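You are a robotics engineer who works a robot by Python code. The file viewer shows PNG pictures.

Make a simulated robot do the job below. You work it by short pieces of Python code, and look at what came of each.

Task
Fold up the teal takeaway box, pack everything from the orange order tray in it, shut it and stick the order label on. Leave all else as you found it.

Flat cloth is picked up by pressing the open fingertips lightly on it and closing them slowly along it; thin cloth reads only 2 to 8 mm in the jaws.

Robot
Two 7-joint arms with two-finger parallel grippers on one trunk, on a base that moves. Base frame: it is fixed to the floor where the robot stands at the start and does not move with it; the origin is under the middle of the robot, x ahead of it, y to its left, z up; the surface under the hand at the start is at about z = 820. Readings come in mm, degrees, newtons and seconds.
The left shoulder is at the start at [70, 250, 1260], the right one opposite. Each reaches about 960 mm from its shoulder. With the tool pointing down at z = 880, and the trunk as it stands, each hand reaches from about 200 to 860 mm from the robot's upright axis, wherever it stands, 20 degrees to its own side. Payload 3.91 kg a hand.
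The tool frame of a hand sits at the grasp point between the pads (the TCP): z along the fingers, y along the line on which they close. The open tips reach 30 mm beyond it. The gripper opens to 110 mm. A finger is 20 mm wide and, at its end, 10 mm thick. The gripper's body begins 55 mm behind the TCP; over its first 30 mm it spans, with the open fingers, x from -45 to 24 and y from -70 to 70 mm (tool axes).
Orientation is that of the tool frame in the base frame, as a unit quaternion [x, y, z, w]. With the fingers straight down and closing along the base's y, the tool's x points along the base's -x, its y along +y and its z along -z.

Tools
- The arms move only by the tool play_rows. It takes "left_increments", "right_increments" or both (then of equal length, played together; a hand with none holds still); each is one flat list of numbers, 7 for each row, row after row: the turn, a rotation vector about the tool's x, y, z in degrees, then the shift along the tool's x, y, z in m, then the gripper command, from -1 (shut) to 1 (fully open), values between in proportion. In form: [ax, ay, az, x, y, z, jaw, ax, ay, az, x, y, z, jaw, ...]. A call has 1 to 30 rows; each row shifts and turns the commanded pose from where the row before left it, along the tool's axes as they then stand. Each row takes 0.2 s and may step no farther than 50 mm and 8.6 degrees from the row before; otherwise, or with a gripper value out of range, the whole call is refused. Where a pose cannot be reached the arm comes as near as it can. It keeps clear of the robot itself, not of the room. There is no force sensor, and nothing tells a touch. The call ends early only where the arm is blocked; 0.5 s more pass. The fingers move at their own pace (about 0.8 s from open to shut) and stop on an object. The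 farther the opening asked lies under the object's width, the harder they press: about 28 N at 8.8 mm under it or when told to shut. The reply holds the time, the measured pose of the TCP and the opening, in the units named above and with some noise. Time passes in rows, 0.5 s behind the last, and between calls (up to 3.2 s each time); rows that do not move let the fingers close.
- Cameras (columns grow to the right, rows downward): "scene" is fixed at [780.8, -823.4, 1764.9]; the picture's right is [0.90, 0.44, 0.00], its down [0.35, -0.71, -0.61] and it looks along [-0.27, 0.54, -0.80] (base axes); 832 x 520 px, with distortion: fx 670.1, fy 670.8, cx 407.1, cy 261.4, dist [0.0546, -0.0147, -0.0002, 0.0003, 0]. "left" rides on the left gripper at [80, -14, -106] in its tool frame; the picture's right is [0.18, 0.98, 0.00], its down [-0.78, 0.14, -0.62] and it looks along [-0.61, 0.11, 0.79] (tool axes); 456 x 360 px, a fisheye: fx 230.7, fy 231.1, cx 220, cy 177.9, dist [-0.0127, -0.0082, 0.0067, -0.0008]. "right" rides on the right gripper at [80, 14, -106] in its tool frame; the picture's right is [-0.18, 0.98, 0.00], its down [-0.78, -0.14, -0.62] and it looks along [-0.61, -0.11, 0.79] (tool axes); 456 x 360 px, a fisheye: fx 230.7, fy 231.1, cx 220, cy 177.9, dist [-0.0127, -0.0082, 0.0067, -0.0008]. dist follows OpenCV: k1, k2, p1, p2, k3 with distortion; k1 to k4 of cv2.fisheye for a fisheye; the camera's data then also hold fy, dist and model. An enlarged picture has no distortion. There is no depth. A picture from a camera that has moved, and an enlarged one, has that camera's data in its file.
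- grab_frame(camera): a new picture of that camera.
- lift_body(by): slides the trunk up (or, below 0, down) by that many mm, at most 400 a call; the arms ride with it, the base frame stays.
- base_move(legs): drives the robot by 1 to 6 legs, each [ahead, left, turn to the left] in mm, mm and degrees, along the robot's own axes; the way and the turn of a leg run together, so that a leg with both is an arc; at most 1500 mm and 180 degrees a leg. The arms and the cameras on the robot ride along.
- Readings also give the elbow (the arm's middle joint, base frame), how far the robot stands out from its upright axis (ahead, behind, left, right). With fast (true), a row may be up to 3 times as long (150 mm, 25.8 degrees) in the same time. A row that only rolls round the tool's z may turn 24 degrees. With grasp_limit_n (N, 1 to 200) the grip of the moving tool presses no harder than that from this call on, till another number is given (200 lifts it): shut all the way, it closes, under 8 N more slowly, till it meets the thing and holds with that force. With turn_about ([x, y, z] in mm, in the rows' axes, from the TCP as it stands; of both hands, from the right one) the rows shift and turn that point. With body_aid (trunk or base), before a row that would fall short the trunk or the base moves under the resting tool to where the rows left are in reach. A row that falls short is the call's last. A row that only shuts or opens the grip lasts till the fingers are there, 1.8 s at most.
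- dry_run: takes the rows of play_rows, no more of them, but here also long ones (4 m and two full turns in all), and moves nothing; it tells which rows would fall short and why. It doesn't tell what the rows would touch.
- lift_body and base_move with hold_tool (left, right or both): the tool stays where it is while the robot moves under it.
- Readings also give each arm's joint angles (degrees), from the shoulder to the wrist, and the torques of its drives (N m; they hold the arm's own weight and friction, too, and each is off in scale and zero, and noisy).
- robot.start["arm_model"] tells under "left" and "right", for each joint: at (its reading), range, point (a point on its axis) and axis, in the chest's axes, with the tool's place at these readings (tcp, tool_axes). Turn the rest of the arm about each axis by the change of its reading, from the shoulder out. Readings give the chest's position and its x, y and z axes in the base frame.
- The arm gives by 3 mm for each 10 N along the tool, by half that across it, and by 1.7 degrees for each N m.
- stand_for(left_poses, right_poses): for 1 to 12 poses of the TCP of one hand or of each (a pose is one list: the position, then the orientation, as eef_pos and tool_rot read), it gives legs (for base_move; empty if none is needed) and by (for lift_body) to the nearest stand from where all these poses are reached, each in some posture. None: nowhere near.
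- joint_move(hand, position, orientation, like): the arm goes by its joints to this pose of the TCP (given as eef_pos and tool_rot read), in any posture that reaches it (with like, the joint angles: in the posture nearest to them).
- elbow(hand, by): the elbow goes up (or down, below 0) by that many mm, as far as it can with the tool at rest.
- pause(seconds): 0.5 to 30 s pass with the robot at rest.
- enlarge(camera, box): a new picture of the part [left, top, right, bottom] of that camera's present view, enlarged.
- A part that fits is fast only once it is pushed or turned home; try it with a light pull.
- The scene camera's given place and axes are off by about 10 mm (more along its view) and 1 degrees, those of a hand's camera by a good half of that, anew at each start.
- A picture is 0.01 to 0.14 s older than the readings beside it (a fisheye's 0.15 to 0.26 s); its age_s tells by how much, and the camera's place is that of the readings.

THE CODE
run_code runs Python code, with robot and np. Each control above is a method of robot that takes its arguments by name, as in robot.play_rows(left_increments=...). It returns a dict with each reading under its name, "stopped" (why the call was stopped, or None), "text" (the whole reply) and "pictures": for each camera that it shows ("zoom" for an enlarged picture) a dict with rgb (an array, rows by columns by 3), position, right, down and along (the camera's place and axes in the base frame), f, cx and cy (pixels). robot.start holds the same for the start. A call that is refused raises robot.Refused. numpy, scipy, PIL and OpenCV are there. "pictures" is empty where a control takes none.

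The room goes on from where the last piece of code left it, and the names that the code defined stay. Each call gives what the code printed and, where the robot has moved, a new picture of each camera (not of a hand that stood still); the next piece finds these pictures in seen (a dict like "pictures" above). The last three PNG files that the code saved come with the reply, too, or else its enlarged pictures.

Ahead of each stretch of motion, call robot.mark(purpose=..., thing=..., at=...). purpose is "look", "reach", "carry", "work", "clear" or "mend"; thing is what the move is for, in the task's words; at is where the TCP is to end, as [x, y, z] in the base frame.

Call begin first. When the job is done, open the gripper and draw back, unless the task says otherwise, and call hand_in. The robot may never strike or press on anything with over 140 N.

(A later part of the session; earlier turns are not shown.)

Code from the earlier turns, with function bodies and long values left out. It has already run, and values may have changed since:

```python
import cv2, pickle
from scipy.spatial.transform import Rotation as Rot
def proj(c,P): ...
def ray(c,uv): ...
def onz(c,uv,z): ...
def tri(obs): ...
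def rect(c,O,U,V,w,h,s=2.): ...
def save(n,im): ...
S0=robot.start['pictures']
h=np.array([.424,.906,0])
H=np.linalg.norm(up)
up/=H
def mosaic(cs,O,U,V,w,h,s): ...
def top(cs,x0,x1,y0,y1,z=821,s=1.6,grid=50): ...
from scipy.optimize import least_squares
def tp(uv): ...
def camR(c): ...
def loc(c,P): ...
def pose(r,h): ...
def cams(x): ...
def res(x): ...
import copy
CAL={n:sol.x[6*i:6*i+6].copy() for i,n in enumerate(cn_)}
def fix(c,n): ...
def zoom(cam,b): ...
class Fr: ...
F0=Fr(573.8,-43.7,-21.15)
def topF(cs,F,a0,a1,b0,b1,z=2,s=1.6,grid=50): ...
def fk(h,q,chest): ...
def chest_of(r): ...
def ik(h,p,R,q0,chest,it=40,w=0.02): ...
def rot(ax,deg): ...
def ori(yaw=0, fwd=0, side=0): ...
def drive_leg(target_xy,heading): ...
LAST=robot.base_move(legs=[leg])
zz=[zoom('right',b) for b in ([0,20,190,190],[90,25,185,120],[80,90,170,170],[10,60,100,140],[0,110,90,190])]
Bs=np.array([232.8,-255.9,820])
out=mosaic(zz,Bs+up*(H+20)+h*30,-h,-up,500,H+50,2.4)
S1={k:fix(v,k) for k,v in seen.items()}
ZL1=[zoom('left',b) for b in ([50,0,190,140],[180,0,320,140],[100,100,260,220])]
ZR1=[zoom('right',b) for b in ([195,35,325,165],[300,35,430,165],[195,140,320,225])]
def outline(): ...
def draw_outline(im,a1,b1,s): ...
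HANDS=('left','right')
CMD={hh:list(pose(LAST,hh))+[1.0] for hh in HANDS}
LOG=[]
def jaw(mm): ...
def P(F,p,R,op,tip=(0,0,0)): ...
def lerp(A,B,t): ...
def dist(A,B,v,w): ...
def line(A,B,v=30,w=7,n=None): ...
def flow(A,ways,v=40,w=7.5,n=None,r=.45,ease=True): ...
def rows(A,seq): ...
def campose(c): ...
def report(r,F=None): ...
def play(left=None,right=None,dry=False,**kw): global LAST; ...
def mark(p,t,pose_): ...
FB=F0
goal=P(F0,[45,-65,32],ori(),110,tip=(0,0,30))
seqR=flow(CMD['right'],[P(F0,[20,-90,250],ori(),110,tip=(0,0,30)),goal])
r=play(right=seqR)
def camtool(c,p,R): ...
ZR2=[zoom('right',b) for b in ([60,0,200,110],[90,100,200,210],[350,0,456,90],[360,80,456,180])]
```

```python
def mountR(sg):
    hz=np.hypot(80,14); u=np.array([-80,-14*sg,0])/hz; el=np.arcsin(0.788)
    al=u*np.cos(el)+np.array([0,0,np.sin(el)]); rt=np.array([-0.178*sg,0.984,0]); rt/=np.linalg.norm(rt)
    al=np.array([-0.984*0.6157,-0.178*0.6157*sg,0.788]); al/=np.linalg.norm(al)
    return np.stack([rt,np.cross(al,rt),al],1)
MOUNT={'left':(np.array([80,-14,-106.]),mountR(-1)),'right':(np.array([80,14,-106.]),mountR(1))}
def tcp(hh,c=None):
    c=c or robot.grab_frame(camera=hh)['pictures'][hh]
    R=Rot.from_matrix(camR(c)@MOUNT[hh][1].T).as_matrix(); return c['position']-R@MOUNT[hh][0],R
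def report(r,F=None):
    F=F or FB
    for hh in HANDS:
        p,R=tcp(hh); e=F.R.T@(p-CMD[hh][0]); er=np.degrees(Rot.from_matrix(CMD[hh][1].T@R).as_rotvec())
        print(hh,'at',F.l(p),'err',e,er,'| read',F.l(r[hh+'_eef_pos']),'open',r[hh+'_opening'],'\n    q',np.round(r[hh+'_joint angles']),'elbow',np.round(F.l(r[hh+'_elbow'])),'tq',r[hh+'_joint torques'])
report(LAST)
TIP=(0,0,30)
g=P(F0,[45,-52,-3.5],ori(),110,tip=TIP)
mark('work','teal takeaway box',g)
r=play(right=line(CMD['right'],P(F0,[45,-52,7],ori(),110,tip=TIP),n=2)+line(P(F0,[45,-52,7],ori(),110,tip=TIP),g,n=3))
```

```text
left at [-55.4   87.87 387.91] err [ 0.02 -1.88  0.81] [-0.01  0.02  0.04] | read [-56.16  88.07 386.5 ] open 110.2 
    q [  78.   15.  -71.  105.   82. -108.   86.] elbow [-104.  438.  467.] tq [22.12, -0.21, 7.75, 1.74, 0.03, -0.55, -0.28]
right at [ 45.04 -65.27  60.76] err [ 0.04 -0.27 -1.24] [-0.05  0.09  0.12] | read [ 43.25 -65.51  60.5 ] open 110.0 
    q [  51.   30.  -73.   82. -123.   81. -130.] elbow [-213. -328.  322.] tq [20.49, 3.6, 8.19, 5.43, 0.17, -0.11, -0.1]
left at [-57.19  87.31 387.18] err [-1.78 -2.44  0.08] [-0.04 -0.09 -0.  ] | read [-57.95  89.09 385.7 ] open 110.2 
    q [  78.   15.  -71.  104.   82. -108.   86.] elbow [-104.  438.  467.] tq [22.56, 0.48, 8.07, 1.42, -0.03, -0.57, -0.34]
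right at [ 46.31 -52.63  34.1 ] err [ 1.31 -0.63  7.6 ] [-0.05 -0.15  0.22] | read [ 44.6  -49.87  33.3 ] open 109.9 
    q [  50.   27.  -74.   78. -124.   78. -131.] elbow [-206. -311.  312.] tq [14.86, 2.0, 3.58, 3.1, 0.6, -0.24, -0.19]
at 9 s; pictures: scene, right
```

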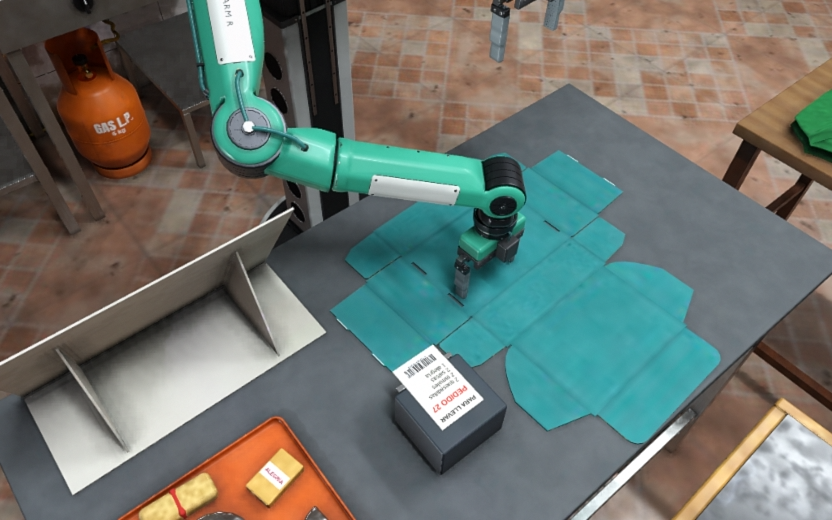

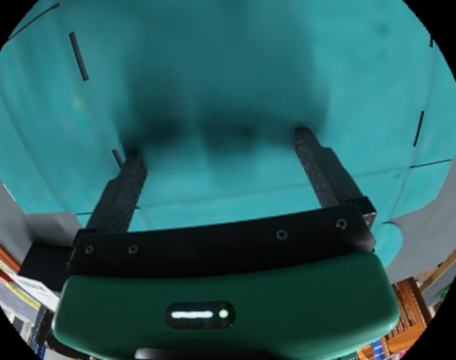

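```python
F0=Fr(573.8,-43.7,-21.15,820.); FB=F0
F1=Fr(*F0.w([-95,110,0])[:2],-21.15,820.)
FT=(-10,0,30)
Rf=ori(0,35)
pre=P(F1,[-200,65,45],Rf,70,tip=FT)
seqL=flow(CMD['left'],[P(F1,[-130,90,260],ori(0,15),90,tip=FT),pre],n=16)
gR=P(F1,[45,-52,-3.5],ori(),110,tip=TIP)
seqR=flow(CMD['right'],[gR],n=14)
play(left=seqL+line(pre,P(F1,[-160,65,-20],Rf,70,tip=FT)),right=seqR,dry=True)
mark('carry','teal takeaway box',gR)
FB=F1
r=play(left=seqL,right=seqR)
```

```text
dry 19 rows: left hand would fall short: row 9, 10, 14, 15, 16 (row 9: joint 4 at its end (1 is at the shoulder); short by 22.0 mm and 2.0 degrees; another posture of the arm reaches the last pose; with body_aid the robot looks for a place from which the rows are in reach)
left at [-140.7    73.13  265.4 ] err [ 84.7    8.13 201.56] [-0.34 18.81  0.19] | read [-141.26   74.7   264.1 ] open 87.2 
    q [  72.   27.  -96.  144.   54. -102.  115.] elbow [-45. 413. 423.] tq [16.21, 0.58, 5.3, 2.94, -0.09, -0.68, -0.34]
right at [ 76.34 -89.05  32.42] err [ 31.34 -37.05   5.92] [-0.07 -0.1   0.3 ] | read [ 76.   -87.76  32.1 ] open 110.0 
    q [  47.   24.  -77.   87. -129.   82. -119.] elbow [-119. -399.  290.] tq [13.65, 0.61, 3.79, 4.47, 0.86, -0.29, -0.21]
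at 12 s; pictures: scene, right, left
```

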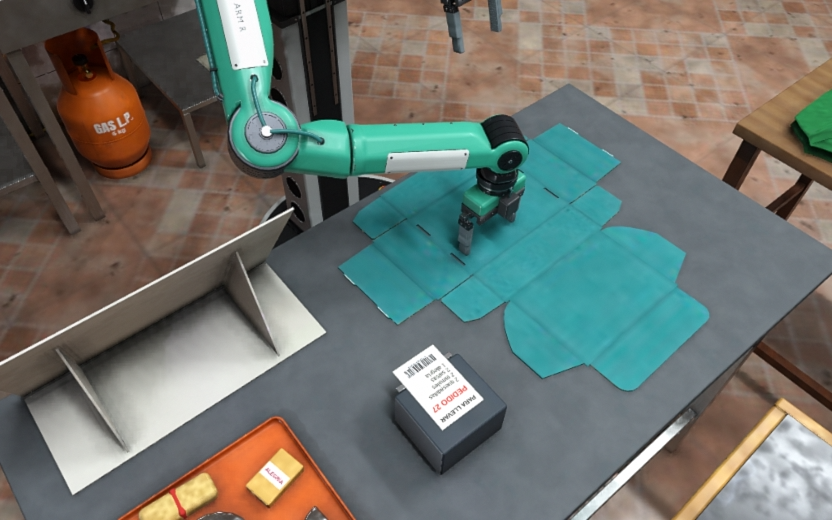

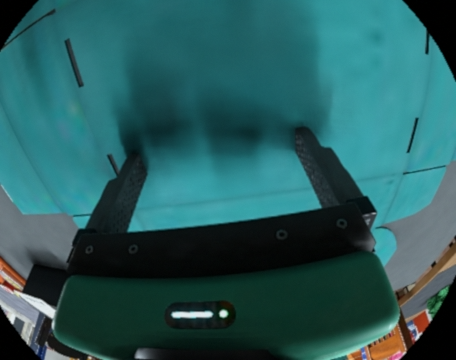

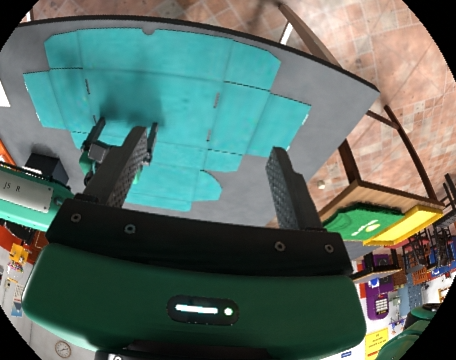

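```python
print(LAST['text']); print(LAST.keys())
for i in (7,8,9): print(i+1,F1.l(seqL[i][0]),F1.l(seqR[i][0]),seqL[i][2])
ch=chest_of(LAST)
for a,b,z,f in [(-200,65,45,35),(-200,65,45,25),(-160,65,-20,35),(-160,65,-20,25),(-185,65,10,25),(-185,65,10,15),(-170,65,40,25),(-120,65,70,25),(-185,0,10,25)]:
    g=P(F1,[a,b,z],ori(0,f),70,tip=FT); q,ep,er,pts=ik('left',g[0],g[1],LAST['left_joint angles'],ch); print(a,b,z,f,np.round(q),round(ep),'wrist',F1.l(pts[5]))
print(F1.l(ch[0]))
```

```text
time_s: 11.7
left_eef_pos: [420.1, 213.8, 1084.1]
left_tool_rot: [0.183, 0.973, -0.022, 0.139]
left_opening: 87.2
left_joint angles: [72.1, 27.1, -96.5, 144.1, 54.1, -102.0, 115.0]
left_joint torques: [16.21, 0.58, 5.3, 2.94, -0.09, -0.68, -0.34]
left_elbow: [631.9, 494.2, 1243.1]
left hand out of reach, approached as far as the arm can: row 9 (row 9: joint 4 at its end (1 is at the shoulder); short by 22.0 mm and 2.0 degrees)
right_eef_pos: [564.1, -16.1, 852.1]
right_tool_rot: [0.187, 0.982, 0.0, 0.001]
right_opening: 110.0
right_joint angles: [47.0, 24.0, -77.1, 86.9, -128.8, 81.8, -118.6]
right_joint torques: [13.65, 0.61, 3.79, 4.47, 0.86, -0.29, -0.21]
right_elbow: [269.9, -235.5, 1109.6]
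left joints allow a turn about the tool's z of: [340.0, -70.0]
right joints allow a turn about the tool's z of: [320.0, -60.0]
trunk travel left (down, up): [-797.0, 143.0]
robot x, y, heading: [91.5, 260.6, -21.1]
stands out: [592.0, 290.0, 489.0, 473.0]
chest position: [96.7, 255.9, 1360.8]
chest axes: [[0.9316, -0.3635, -0.003], [0.3635, 0.9316, 0.0], [0.0027, -0.0011, 1.0]]
dict_keys(['stopped', 'text', 'time_s', 'left_eef_pos', 'left_tool_rot', 'left_opening', 'left_joint angles', 'left_joint torques', 'left_elbow', 'left hand out of reach, approached as far as the arm can', 'right_eef_pos', 'right_tool_rot', 'right_opening', 'right_joint angles', 'right_joint torques', 'right_elbow', "left joints allow a turn about the tool's z of", "right joints allow a turn about the tool's z of", 'trunk travel left (down, up)', 'robot x, y, heading', 'stands out', 'chest position', 'chest axes', 'pictures'])
8 [-134.74   74.67  273.12] [ 84.71 -97.98  26.08] 0.6375575315729209
9 [-153.36   79.29  246.99] [ 76.93 -88.97  26.16] 0.5823718038354552
10 [-168.95   80.61  218.6 ] [ 69.14 -79.95  26.25] 0.5285343184813568
-200 65 45 35 [  48.   18. -128.  128.   -1. -106.  126.] 0 wrist [-334.38   64.98  219.49]
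-200 65 45 25 [  49.   22. -122.  130.   10.  -99.  122.] 0 wrist [-302.04   64.98  240.17]
-160 65 -20 35 [  45.   21. -125.  117.   -3.  -94.  122.] 0 wrist [-294.38   64.98  154.49]
-160 65 -20 25 [  47.   24. -120.  118.    8.  -87.  117.] 0 wrist [-262.04   64.98  175.17]
-185 65 10 25 [  48.   23. -122.  124.    8.  -93.  120.] 0 wrist [-287.04   64.98  205.17]
-185 65 10 15 [  49.   25. -117.  124.   20.  -87.  115.] 0 wrist [-251.6    64.98  219.92]
-170 65 40 25 [  51.   23. -120.  128.   12.  -95.  119.] 0 wrist [-272.04   64.98  235.17]
-120 65 70 25 [  56.   26. -115.  128.   18.  -93.  114.] 0 wrist [-222.04   64.98  265.17]
-185 0 10 25 [  48.   12. -120.  118.   14.  -96.  122.] 0 wrist [-287.04   -0.02  205.17]
[-458.06   -2.72  540.8 ]
at 12 s; pictures: none, as the robot has not moved
```

```python
print(robot.dry_run(left_increments=[0,0,0,0,0,0,.58])['text'])
def meas(hh):
    p,R=tcp(hh); p2,R2=pose(LAST,hh); return lerp([p,R,0],[p2,R2,0],.5)[:2]
CMD['right']=list(seqR[8]); CMD['left']=meas('left')+[seqL[8][2]]
def dry(seqs):
    n=max(len(v) for v in seqs.values()); st=max(1,int(np.ceil(n/30))); idx=sorted(set(range(n-1,-1,-st)))
    r=robot.dry_run(**{k+'_increments':rows(CMD[k],[v[min(i,len(v)-1)] for i in idx]) for k,v in seqs.items()})
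    ok='every row is in reach' in r['text']
    if not ok: print('dry (%d rows, step %d):'%(n,st),r['text'])
    return ok
def play(left=None,right=None,check=True,quiet=False,**kw):
    global LAST
    seqs={k:list(v) for k,v in (('left',left),('right',right)) if v}
    n=max(len(v) for v in seqs.values())
    for k in seqs: seqs[k]+= [seqs[k][-1]]*(n-len(seqs[k]))
    if check and not dry(seqs): raise RuntimeError('not in reach; nothing moved')
    nc=int(np.ceil(n/30)); cuts=np.linspace(0,n,nc+1).round().astype(int)
    for i0,i1 in zip(cuts[:-1],cuts[1:]):
        r=robot.play_rows(**{k+'_increments':rows(CMD[k],v[i0:i1]) for k,v in seqs.items()},**kw)
        for k,v in seqs.items(): CMD[k]=list(v[i1-1])
        LAST=r; LOG.append((copy.deepcopy(CMD),r))
        if r['stopped'] or any('out of reach' in k or 'block' in k for k in r):
            print(r['text']); report(r); raise RuntimeError('ended early in rows %d..%d'%(i0,i1))
    if not quiet: report(LAST)
    return LAST
Rf=ori(0,27)
pre=P(F1,[-196,65,22],Rf,70,tip=FT)
seqL=flow(CMD['left'],[P(F1,[-135,70,150],ori(0,18),80,tip=FT),pre],n=10)
print(dry(dict(left=seqL+line(pre,P(F1,[-160,65,-20],Rf,70,tip=FT)),right=flow(CMD['right'],[gR],n=6))))
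```

```text
every row is in reach
True
at 12 s; pictures: scene
```

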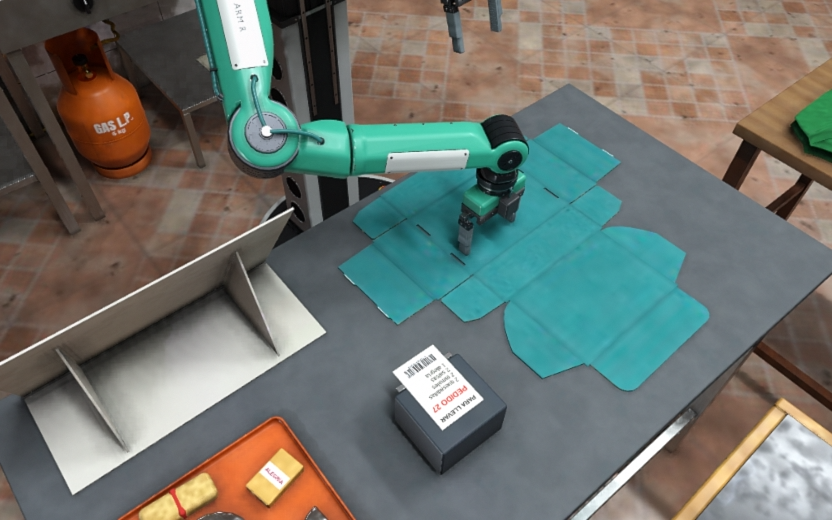

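```python
mark('carry','teal takeaway box',gR)
r=play(left=seqL,right=flow(CMD['right'],[gR],n=6))
ZS=[zoom('scene',[x,y,x+208,y+130]) for x in (320,440,560) for y in (90,190,290)]
save('s.png',draw_outline(topF([fix(robot.grab_frame(camera='scene')['pictures']['scene'],'scene')]+ZS,F1,-220,430,-330,330,s=1.7,z=1),430,330,1.7))
```

```text
left at [-217.27   61.55   44.22] err [ 1.26 -3.45  0.03] [ 0.17 -0.06 -0.3 ] | read [-219.08   64.11   43.  ] open 70.1 
    q [  49.   20. -126.  126.    7.  -97.  125.] elbow [-112.  371.  284.] tq [10.96, 0.48, 3.2, 7.99, -0.26, -0.81, -0.33]
right at [ 45.87 -52.3   32.68] err [ 0.87 -0.3   6.18] [ 0.05 -0.19  0.34] | read [ 46.39 -50.86  31.8 ] open 109.9 
    q [  45.   21.  -78.   89. -132.   84. -114.] elbow [-121. -379.  274.] tq [12.03, -1.05, 3.05, 4.89, 1.12, -0.53, -0.2]
at 14 s; pictures: scene, right, left, s.png
```

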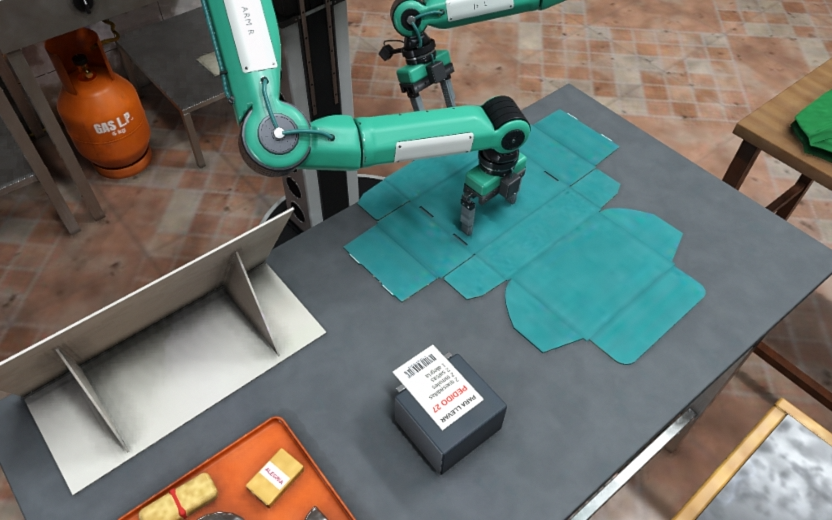

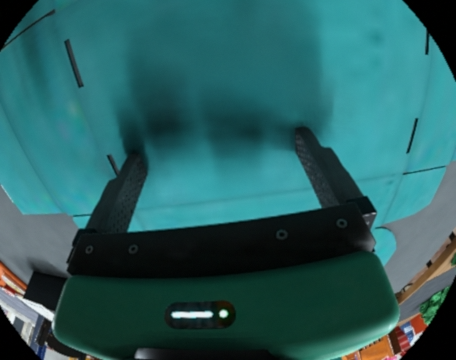

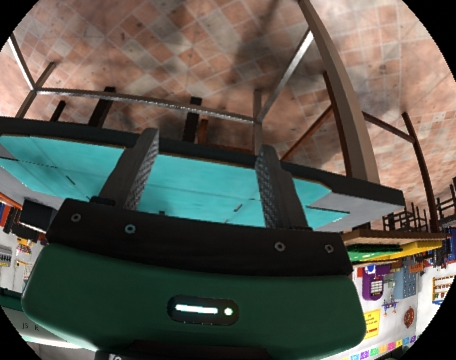

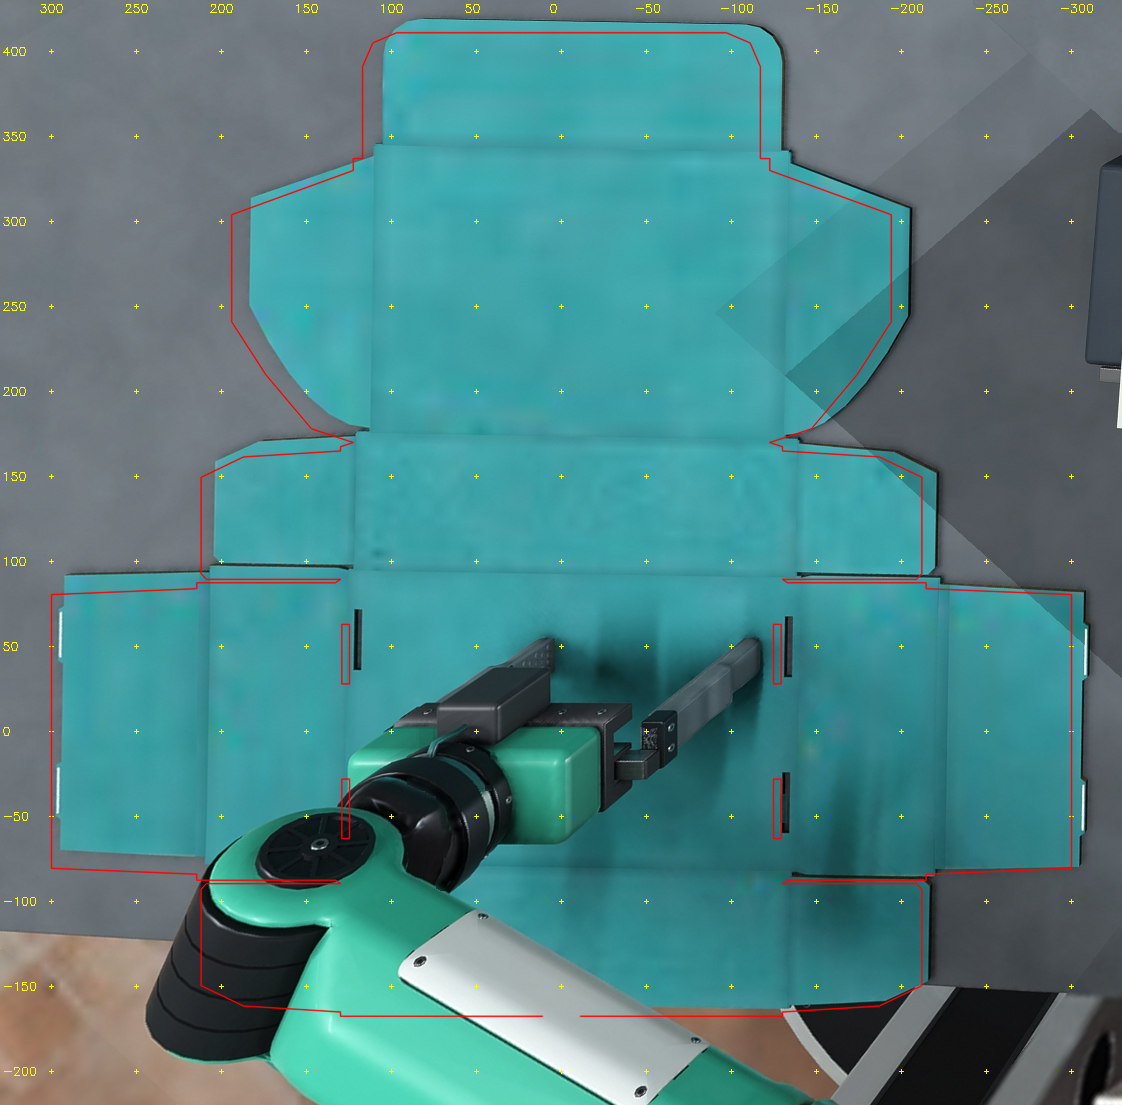

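```python
ZOFF={'scene':1.4,'left':1.4,'right':2.2}
def fix(c,n):
    c=dict(c); R=camR(c); x=CAL[n]; R2=R@Rot.from_rotvec(np.radians(x[3:])).as_matrix()
    up_=np.array([0,0,1.]) if n=='scene' else -(R@MOUNT[n][1].T)[:,2]
    c['position']=c['position']+R@x[:3]+up_*ZOFF[n]; c['right'],c['down'],c['along']=R2.T; c['name']=n; return c
FB=Fr(*F1.w([6.3,-6.3,0])[:2],-22.05,820.)
# articulated model of the box
TH=2.5
def panels():
    Pn={}
    Pn['floor']=(None,None,None,[(-86.5,-133),(-86.5,133),(86.5,133),(86.5,-133)])
    Pn['F']=('floor',(-86.5,0),(0,1,0),[(-86.5,-130),(-167.5,-130),(-167.5,-11),(-159.5,-8),(-156.5,0),(-159.5,8),(-167.5,11),(-167.5,130),(-86.5,130)])
    Pn['B']=('floor',(86.5,0),(0,-1,0),[(86.5,-130),(167.5,-130),(167.5,130),(86.5,130)])
    Pn['lid']=('B',(167.5,0),(0,-1,0),[(167.5,-122.5),(337,-122.5),(337,122.5),(167.5,122.5)])
    Pn['flap']=('lid',(337,0),(0,-1,0),[(337,-117),(391,-117),(405,-111),(411,-97),(411,97),(405,111),(391,117),(337,117)])
    for n,s in (('L',1),('R',-1)):
        ear=[(89.5,130),(89.5,209),(93,212),(149.5,212),(161.5,187),(165,130)]
        Pn['eF'+n]=('F',(0,130*s),(s,0,0),[(-a,b*s) for a,b in ear]); Pn['eB'+n]=('B',(0,130*s),(s,0,0),[(a,b*s) for a,b in ear])
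        Pn['o'+n]=('floor',(0,133*s),(s,0,0),[(-87.5,133*s),(-87.5,214.5*s),(87.5,214.5*s),(87.5,133*s)])
        Pn['s'+n]=('o'+n,(0,214.5*s),(s,0,0),[(-84,214.5*s),(-84,220.5*s),(84,220.5*s),(84,214.5*s)])
        Pn['i'+n]=('s'+n,(0,220.5*s),(s,0,0),[(a,b*s) for a,b in [(-84,220.5),(-80.5,300),(-62,300),(-60,302.5),(-31,302.5),(-29,300),(29,300),(31,302.5),(60,302.5),(62,300),(80.5,300),(84,220.5)]])
        Pn['d'+n]=('lid',(0,122.5*s),(s,0,0),[(a,b*s) for a,b in [(170,122.5),(172,134),(178,146),(189,159),(204,172),(221,183),(241,194),(304,194),(330,122.5)]])
    return Pn
PN=panels()
ANG={k:0. for k in PN if k!='floor'}
def xf(n,A):
    par,h_,ax,_=PN[n]
    if par is None: return np.eye(3),np.zeros(3)
    R0,t0=xf(par,A); h3=np.array([h_[0],h_[1],TH/2]); Ri=Rot.from_rotvec(np.array(ax,float)*np.radians(A[n])).as_matrix()
    return R0@Ri,t0+R0@(h3-Ri@h3)
def bp(n,a,b,z=TH/2,A=None):
    R,t=xf(n,{**ANG,**(A or {})}); return R@np.array([a,b,z],float)+t
def overlay(c,A=None,F=None,sc_=1,only=None):
    F=F or FB; im=cv2.resize(c['rgb'],None,fx=sc_,fy=sc_,interpolation=cv2.INTER_CUBIC).copy()
    polys=[(n,v[3]) for n,v in PN.items() if not only or n in only]+[('floor',[(28*t,124.7*s),(63*t,124.7*s),(63*t,129.2*s),(28*t,129.2*s)]) for s in (1,-1) for t in (1,-1)]
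    for n,pl in polys:
        V=np.array([bp(n,a,b,TH if n=='floor' else TH/2,A) for a,b in pl]); V=np.vstack([V,V[:1]])
        W=F.w(np.vstack([np.linspace(V[i],V[i+1],12) for i in range(len(V)-1)]))
        uv=(proj(c,W)+.5)*sc_-.5; ok=((W-c['position'])@c['along']>5)|(c.get('model')=='fisheye')
        for i in range(len(W)-1):
            if ok[i] and ok[i+1] and np.abs(uv[i:i+2]).max()<5000: cv2.line(im,tuple((uv[i]*16).astype(int)),tuple((uv[i+1]*16).astype(int)),(255,40,40),1,cv2.LINE_AA,4)
    return im
def cam(n): return fix(robot.grab_frame(camera=n)['pictures'][n],n)
phi=27; u2=np.array([-np.sin(np.radians(phi)),0,np.cos(np.radians(phi))]); f2=np.array([u2[2],0,-u2[0]])
def frontT(th,b=72):
    if th<=90-phi:
        d=np.interp(th,[0,35,63],[22,18,20]); return bp('F',-167.5,b,0,{'F':th})-d*u2
    return bp('F',-147.5,b,0,{'F':th})
def fp(p): return P(FB,p,Rf,70,tip=FT)
T0=frontT(0)-7*f2
s1=flow(CMD['left'],[fp([-184,72,-14]),fp(T0)],v=22,ease=False)
s2=[fp(frontT(t)) for t in [0,6,13,21,30,40,50,60,70,80,90,100,108,113,115]]
s3=[fp(frontT(t)) for t in [108,95,80,66]]
mark('reach','teal takeaway box front wall',s1[-1]); play(left=s1,quiet=True)
mark('work','teal takeaway box front wall',s2[-1]); play(left=s2)
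cA=cam('left'); cS=zoom('scene',[340,60,640,260])
save('a.png',overlay(cA,{'F':115},sc_=2)); save('b.png',overlay(cS,{'F':115}))
```

```text
left at [-86.27  70.64  80.22] err [-1.88 -1.36  0.96] [ 0.47  0.41 -0.  ] | read [-86.24  73.37  77.7 ] open 69.7 
    q [  63.   26. -118.  122.   21.  -82.  113.] elbow [-79. 414. 369.] tq [18.37, 2.48, 6.52, 3.65, -1.01, -1.01, -0.25]
right at [ 41.55 -43.63  32.72] err [2.14 1.45 6.22] [ 0.01 -0.23  0.43] | read [ 40.25 -42.09  33.5 ] open 109.6 
    q [  45.   21.  -78.   89. -132.   84. -114.] elbow [-122. -372.  277.] tq [11.56, 0.54, 2.47, 5.06, 1.21, -0.02, -0.3]
at 19 s; pictures: scene, left, a.png, b.png
```

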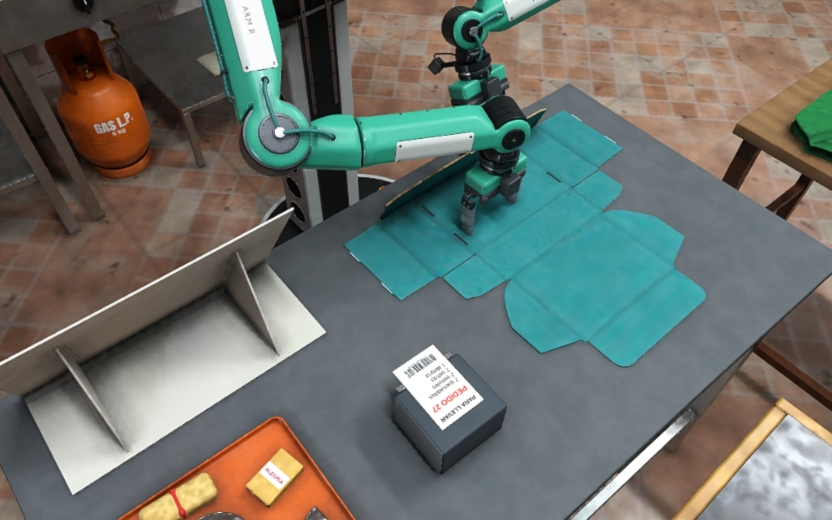

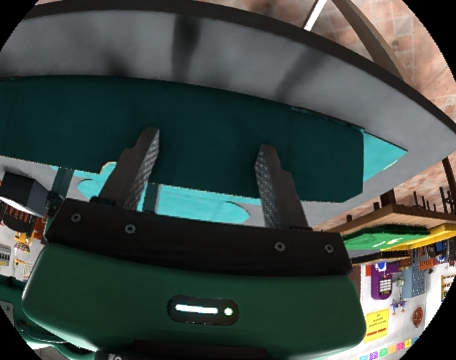

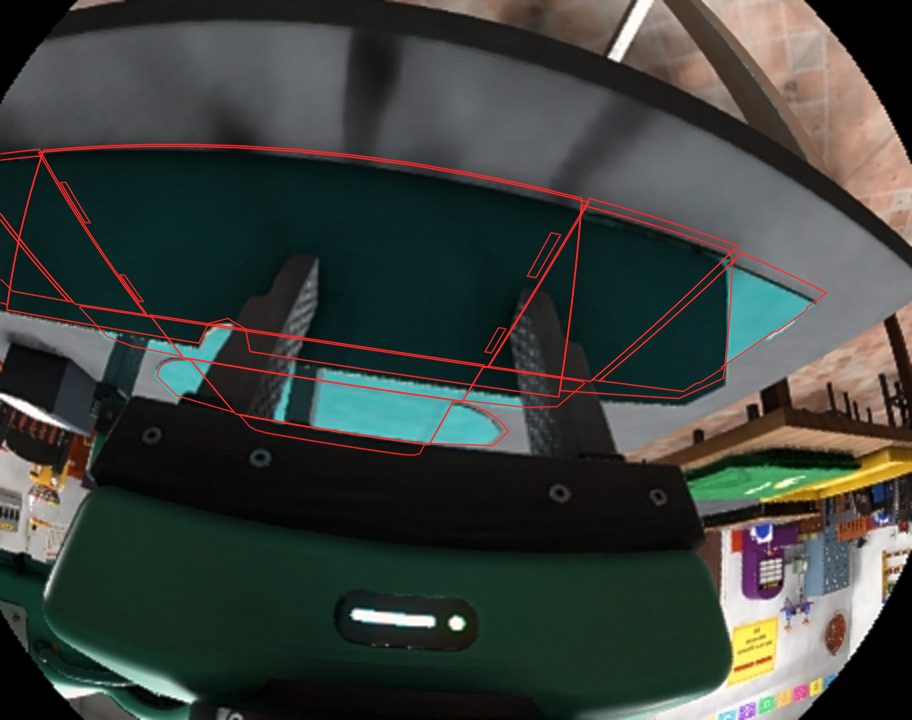

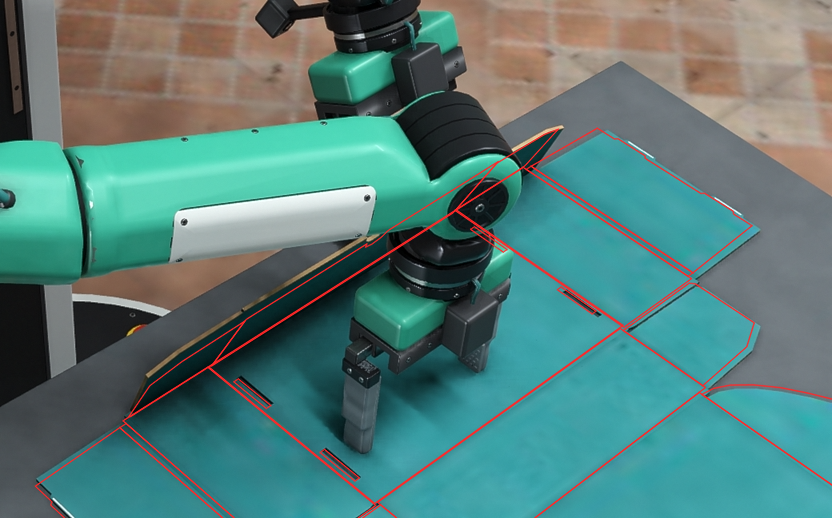

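```python
def fitbox(obs,free,A0=None,F=None,prior=None):
    "obs: (cam,uv,panel,(a,b,z)); free: names of angles and 'x','y','t'"
    F=F or FB; A0={**ANG,**(A0 or {})}
    def mk(x):
        d=dict(zip(free,x)); A={**A0,**{k:v for k,v in d.items() if k in ANG}}
        return A,Fr(*F.w([d.get('x',0),d.get('y',0),0])[:2],F.ang+d.get('t',0),820.)
    def rs(x):
        A,G=mk(x); return np.concatenate([np.cross(G.w(bp(n,*p,A=A))-c['position'],ray(c,uv)) for c,uv,n,p in obs]+[1e-3*(x-x0)])
    x0=np.array([A0.get(k,0.) for k in free]); s=least_squares(rs,x0,loss='soft_l1')
    print(dict(zip(free,np.round(s.x,1))),'res',np.round(np.linalg.norm(s.fun[:3*len(obs)].reshape(-1,3),axis=1),1)); return mk(s.x)
o0=[(cS,(558,291),'floor',(28,127,TH)),(cS,(601,315),'floor',(63,127,TH)),(cS,(238,378),'floor',(-63,-127,TH)),(cS,(272,405),'floor',(-28,-127,TH)),(cS,(325,451),'floor',(28,-127,TH)),(cS,(360,478),'floor',(63,-127,TH)),(cS,(760,231),'iL',(80.5,300,TH)),(cS,(36,481),'iR',(-80.5,-300,TH)),(cS,(562,127),'eFL',(-149.5,212,TH/2)),(cS,(146,376),'eFR',(-149.5,-212,TH/2))]
A,G=fitbox(o0,['x','y','t','F'],{'F':105})
mark('clear','teal takeaway box front wall',s3[-1]); play(left=s3)
cA=cam('left'); cS=zoom('scene',[340,60,640,260])
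save('a.png',overlay(cA,{'F':75},G,sc_=2)); save('b.png',overlay(cS,{'F':75},G))
```

```text
{'x': np.float64(3.2), 'y': np.float64(1.6), 't': np.float64(-1.0), 'F': np.float64(109.7)} res [5.3 1.2 1.1 0.9 0.9 1.7 1.3 0.4 0.8 0.6]
left at [-134.11   70.52   80.02] err [ 0.88 -1.48  1.36] [ 0.22  0.13 -0.3 ] | read [-134.31   71.92   77.5 ] open 69.7 
    q [  60.   25. -120.  126.   17.  -89.  118.] elbow [-87. 399. 346.] tq [14.3, 0.68, 4.71, 6.61, -0.36, -0.83, -0.3]
right at [ 41.6  -43.58  32.69] err [2.19 1.51 6.19] [ 0.01 -0.2   0.43] | read [ 40.25 -42.09  33.5 ] open 109.6 
    q [  45.   21.  -78.   89. -132.   84. -114.] elbow [-122. -372.  277.] tq [11.58, 0.53, 2.8, 4.6, 1.08, -0.13, -0.31]
at 20 s; pictures: scene, left, a.png, b.png
```

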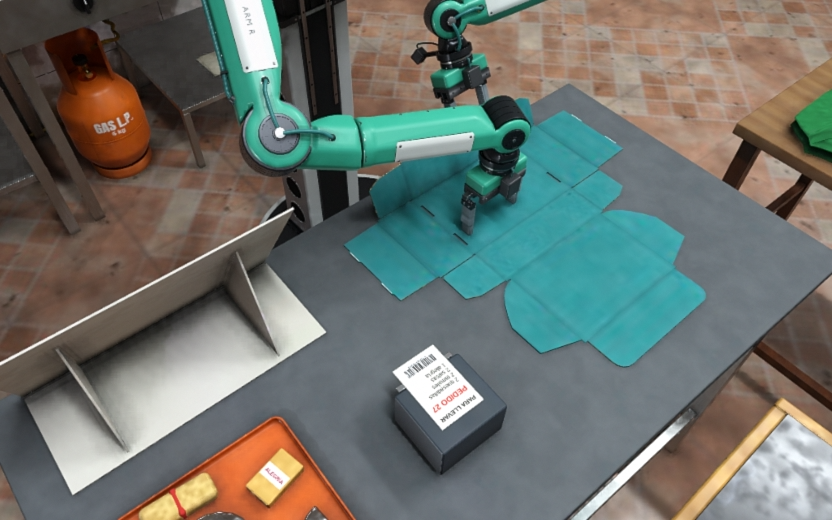

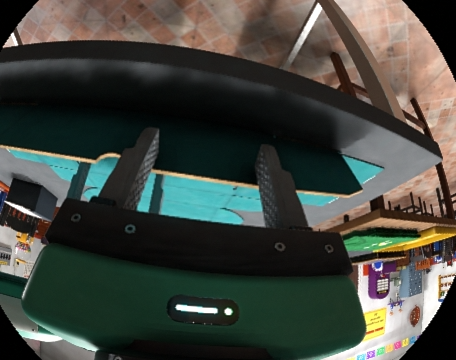

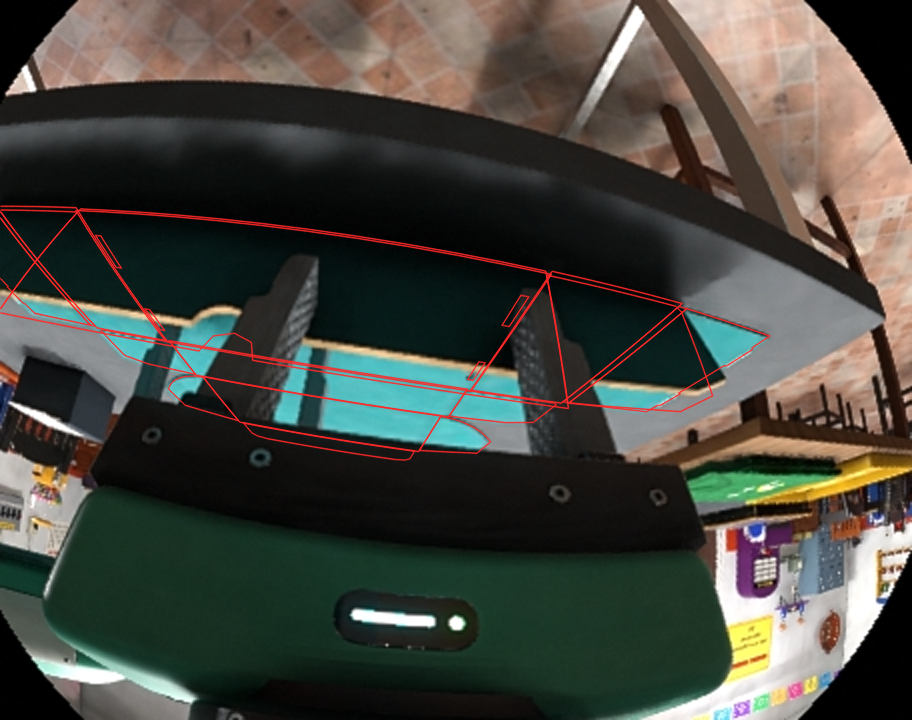

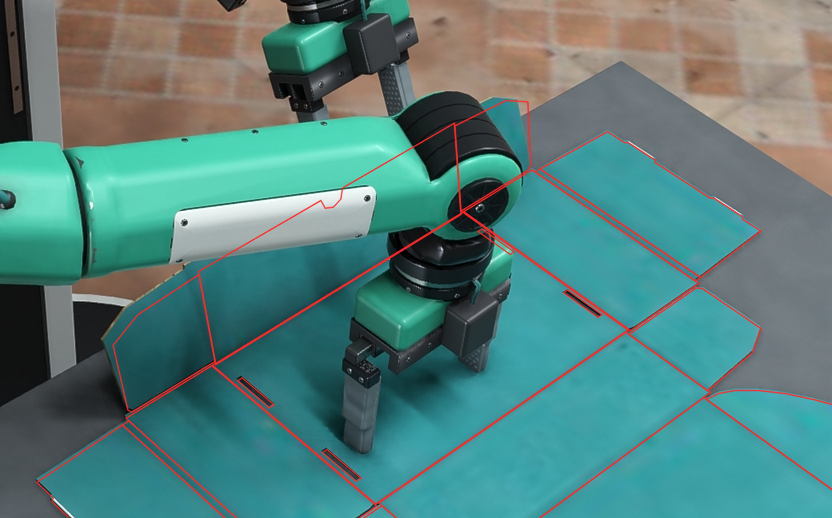

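```python
FB=G
s3=[fp(frontT(t)) for t in [54,43,33]]
mark('clear','teal takeaway box front wall',s3[-1]); play(left=s3)
cA=cam('left'); cS=zoom('scene',[340,60,640,260])
save('a.png',overlay(cA,{'F':50},sc_=2)); save('b.png',overlay(cS,{'F':50}))
```

```text
left at [-170.58   69.68   50.09] err [-1.22 -2.32 -0.18] [ 0.23  0.05 -0.32] | read [-169.69   70.98   48.1 ] open 69.7 
    q [  56.   24. -124.  125.   11.  -89.  120.] elbow [-110.  399.  327.] tq [12.6, 0.78, 4.08, 6.89, -0.32, -0.8, -0.35]
right at [ 39.15 -44.51  32.68] err [2.16 1.56 6.18] [ 0.01 -0.2   0.42] | read [ 37.68 -43.1   33.5 ] open 109.6 
    q [  45.   21.  -78.   89. -132.   84. -114.] elbow [-119. -376.  277.] tq [11.83, 0.38, 2.55, 4.53, 1.09, -0.07, -0.31]
at 21 s; pictures: scene, left, a.png, b.png
```

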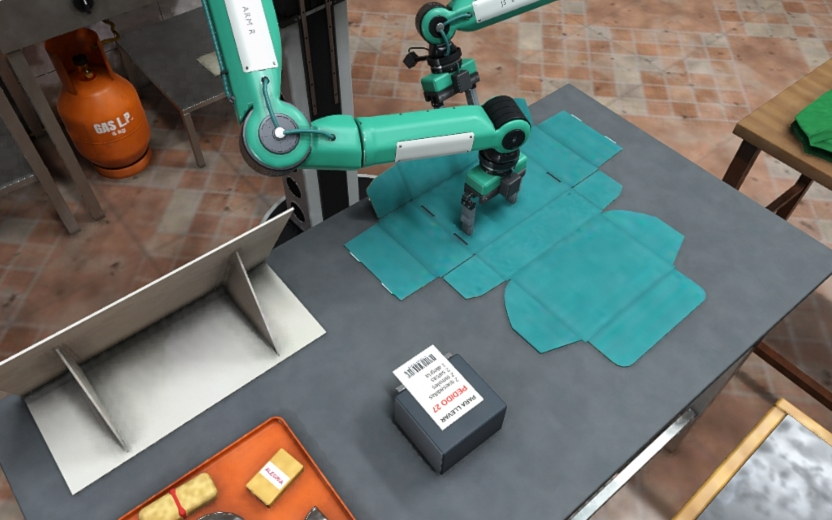

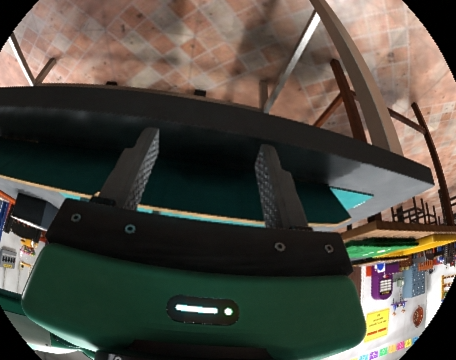

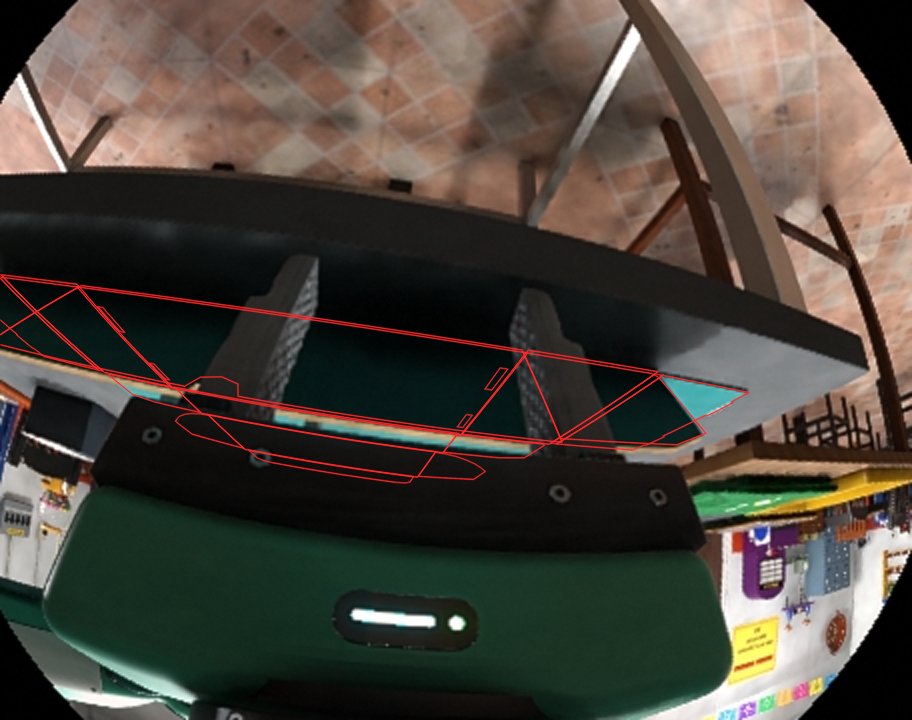

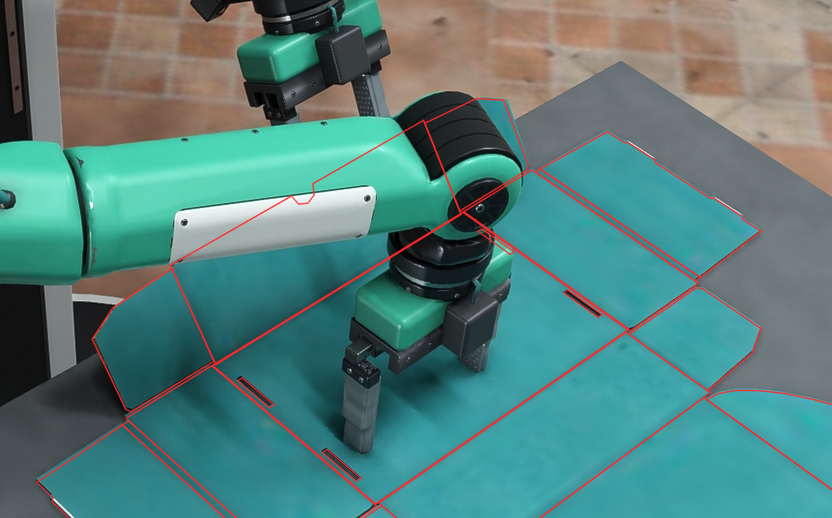

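```python
s2=[fp(frontT(t)) for t in [42,54,68,83,98,113,127,139,147,151,151,151]]
mark('work','teal takeaway box front wall',s2[-1]); play(left=s2)
cS1=zoom('scene',[340,60,640,260]); save('a.png',overlay(cS1,{'F':150}))
s3=[fp(frontT(t)) for t in [143,128,110,92,76,62]]
mark('clear','teal takeaway box front wall',s3[-1]); play(left=s3)
cA=cam('left'); cS=zoom('scene',[340,60,640,260])
save('b.png',overlay(cS,{'F':85}))
```

```text
left at [-58.06  70.84  57.88] err [-1.77 -1.16  3.78] [ 0.28 -0.1  -0.26] | read [-60.55  73.    57.4 ] open 69.6 
    q [  64.   26. -118.  116.   21.  -77.  111.] elbow [-89. 409. 373.] tq [15.83, 1.24, 5.09, -0.06, -0.79, -0.32, -0.43]
right at [ 37.77 -43.39  33.45] err [0.78 2.69 6.95] [-0.07 -0.19  0.22] | read [ 37.42 -42.99  33.5 ] open 109.8 
    q [  45.   21.  -78.   89. -132.   84. -114.] elbow [-119. -376.  277.] tq [11.87, 0.27, 2.67, 5.16, 1.3, 0.12, -0.14]
left at [-138.35   72.06   75.71] err [ 0.76  0.06 -0.91] [ 0.32 -0.02 -0.27] | read [-139.38   72.04   74.3 ] open 69.9 
    q [  60.   26. -121.  126.   16.  -87.  117.] elbow [-100.  405.  351.] tq [14.62, 0.62, 4.49, 6.38, -0.32, -0.82, -0.35]
right at [ 37.85 -43.4   33.54] err [0.86 2.67 7.04] [-0.07 -0.11  0.22] | read [ 37.42 -42.99  33.5 ] open 109.8 
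    q [  45.   21.  -78.   89. -132.   84. -114.] elbow [-118. -378.  276.] tq [12.12, 0.28, 2.9, 4.21, 0.93, -0.06, -0.16]
at 26 s; pictures: scene, left, a.png, b.png
```

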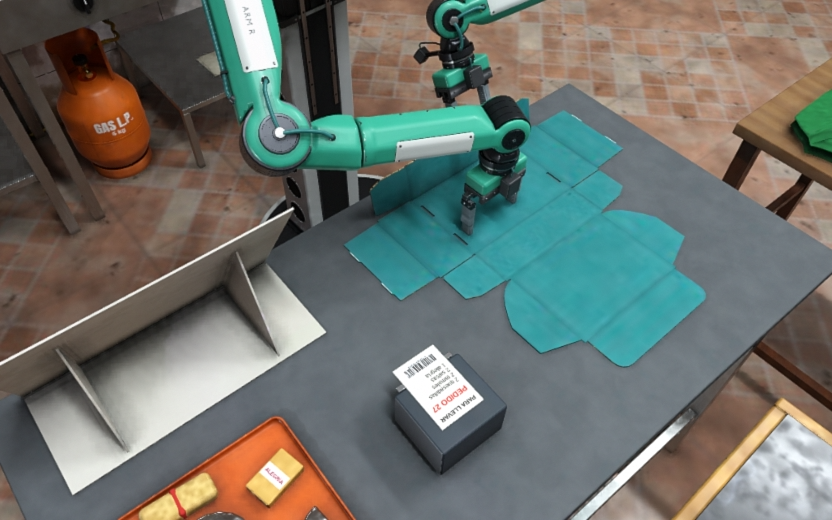

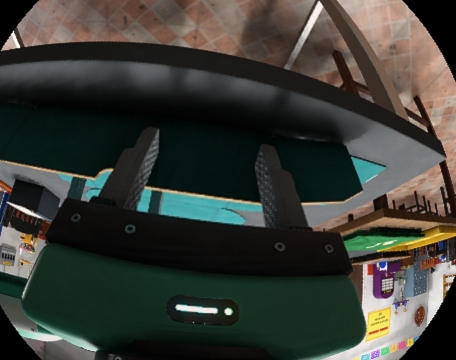

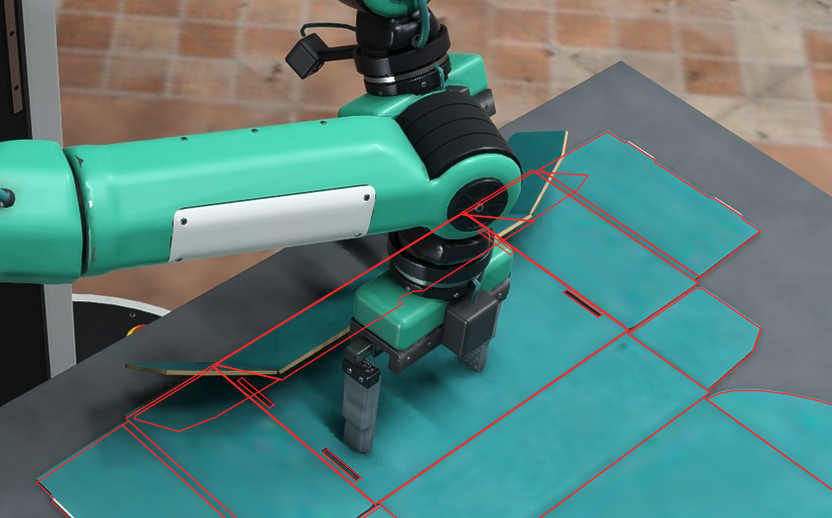

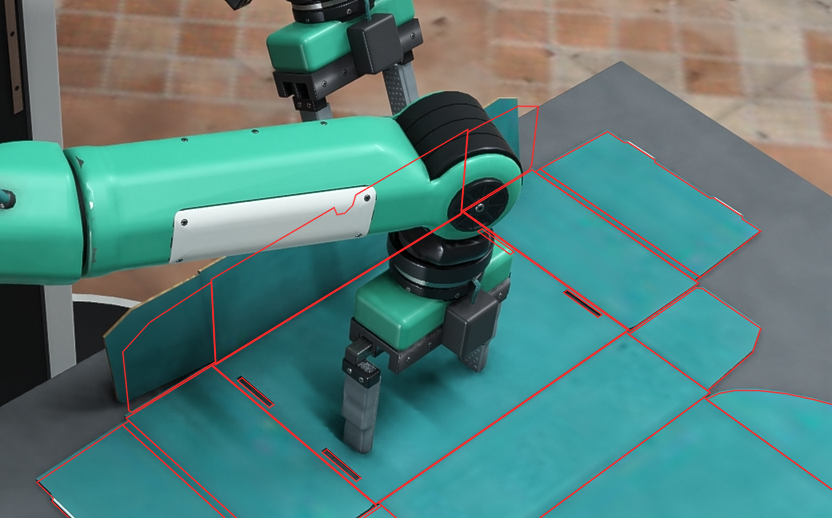

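```python
_=fitbox([(cS1,(279,372),'F',(-167.5,-130,TH/2)),(cS1,(531,217),'F',(-167.5,130,TH/2)),(cS1,(567,131),'eFL',(-149.5,212,TH/2)),(cS1,(125,365),'eFR',(-149.5,-212,TH/2))],['F','eFL','eFR'],{'F':145,'eFL':-20,'eFR':-20})
A,_=fitbox([(cS,(198,271),'F',(-167.5,-130,TH/2)),(cS,(517,99),'eFL',(-149.5,212,TH/2)),(cS,(104,336),'eFR',(-149.5,-212,TH/2)),(cS,(115,399),'eFR',(-93,-212,TH/2)),(cA,(361,191),'eFL',(-149.5,212,TH/2))],['F','eFL','eFR'],{'F':76,'eFL':-5,'eFR':-5})
ANG.update(A)
z=zoom('scene',[360,160,440,230]); save('a.png',z['rgb']); save('b.png',overlay(cA,sc_=2))
```

```text
{'F': np.float64(146.1), 'eFL': np.float64(-26.0), 'eFR': np.float64(-23.5)} res [ 0.3  2.2  0.4 29.8]
{'F': np.float64(75.6), 'eFL': np.float64(-8.4), 'eFR': np.float64(-11.4)} res [0.6 1.1 2.  0.9 2. ]
at 26 s; pictures: a.png, b.png
```

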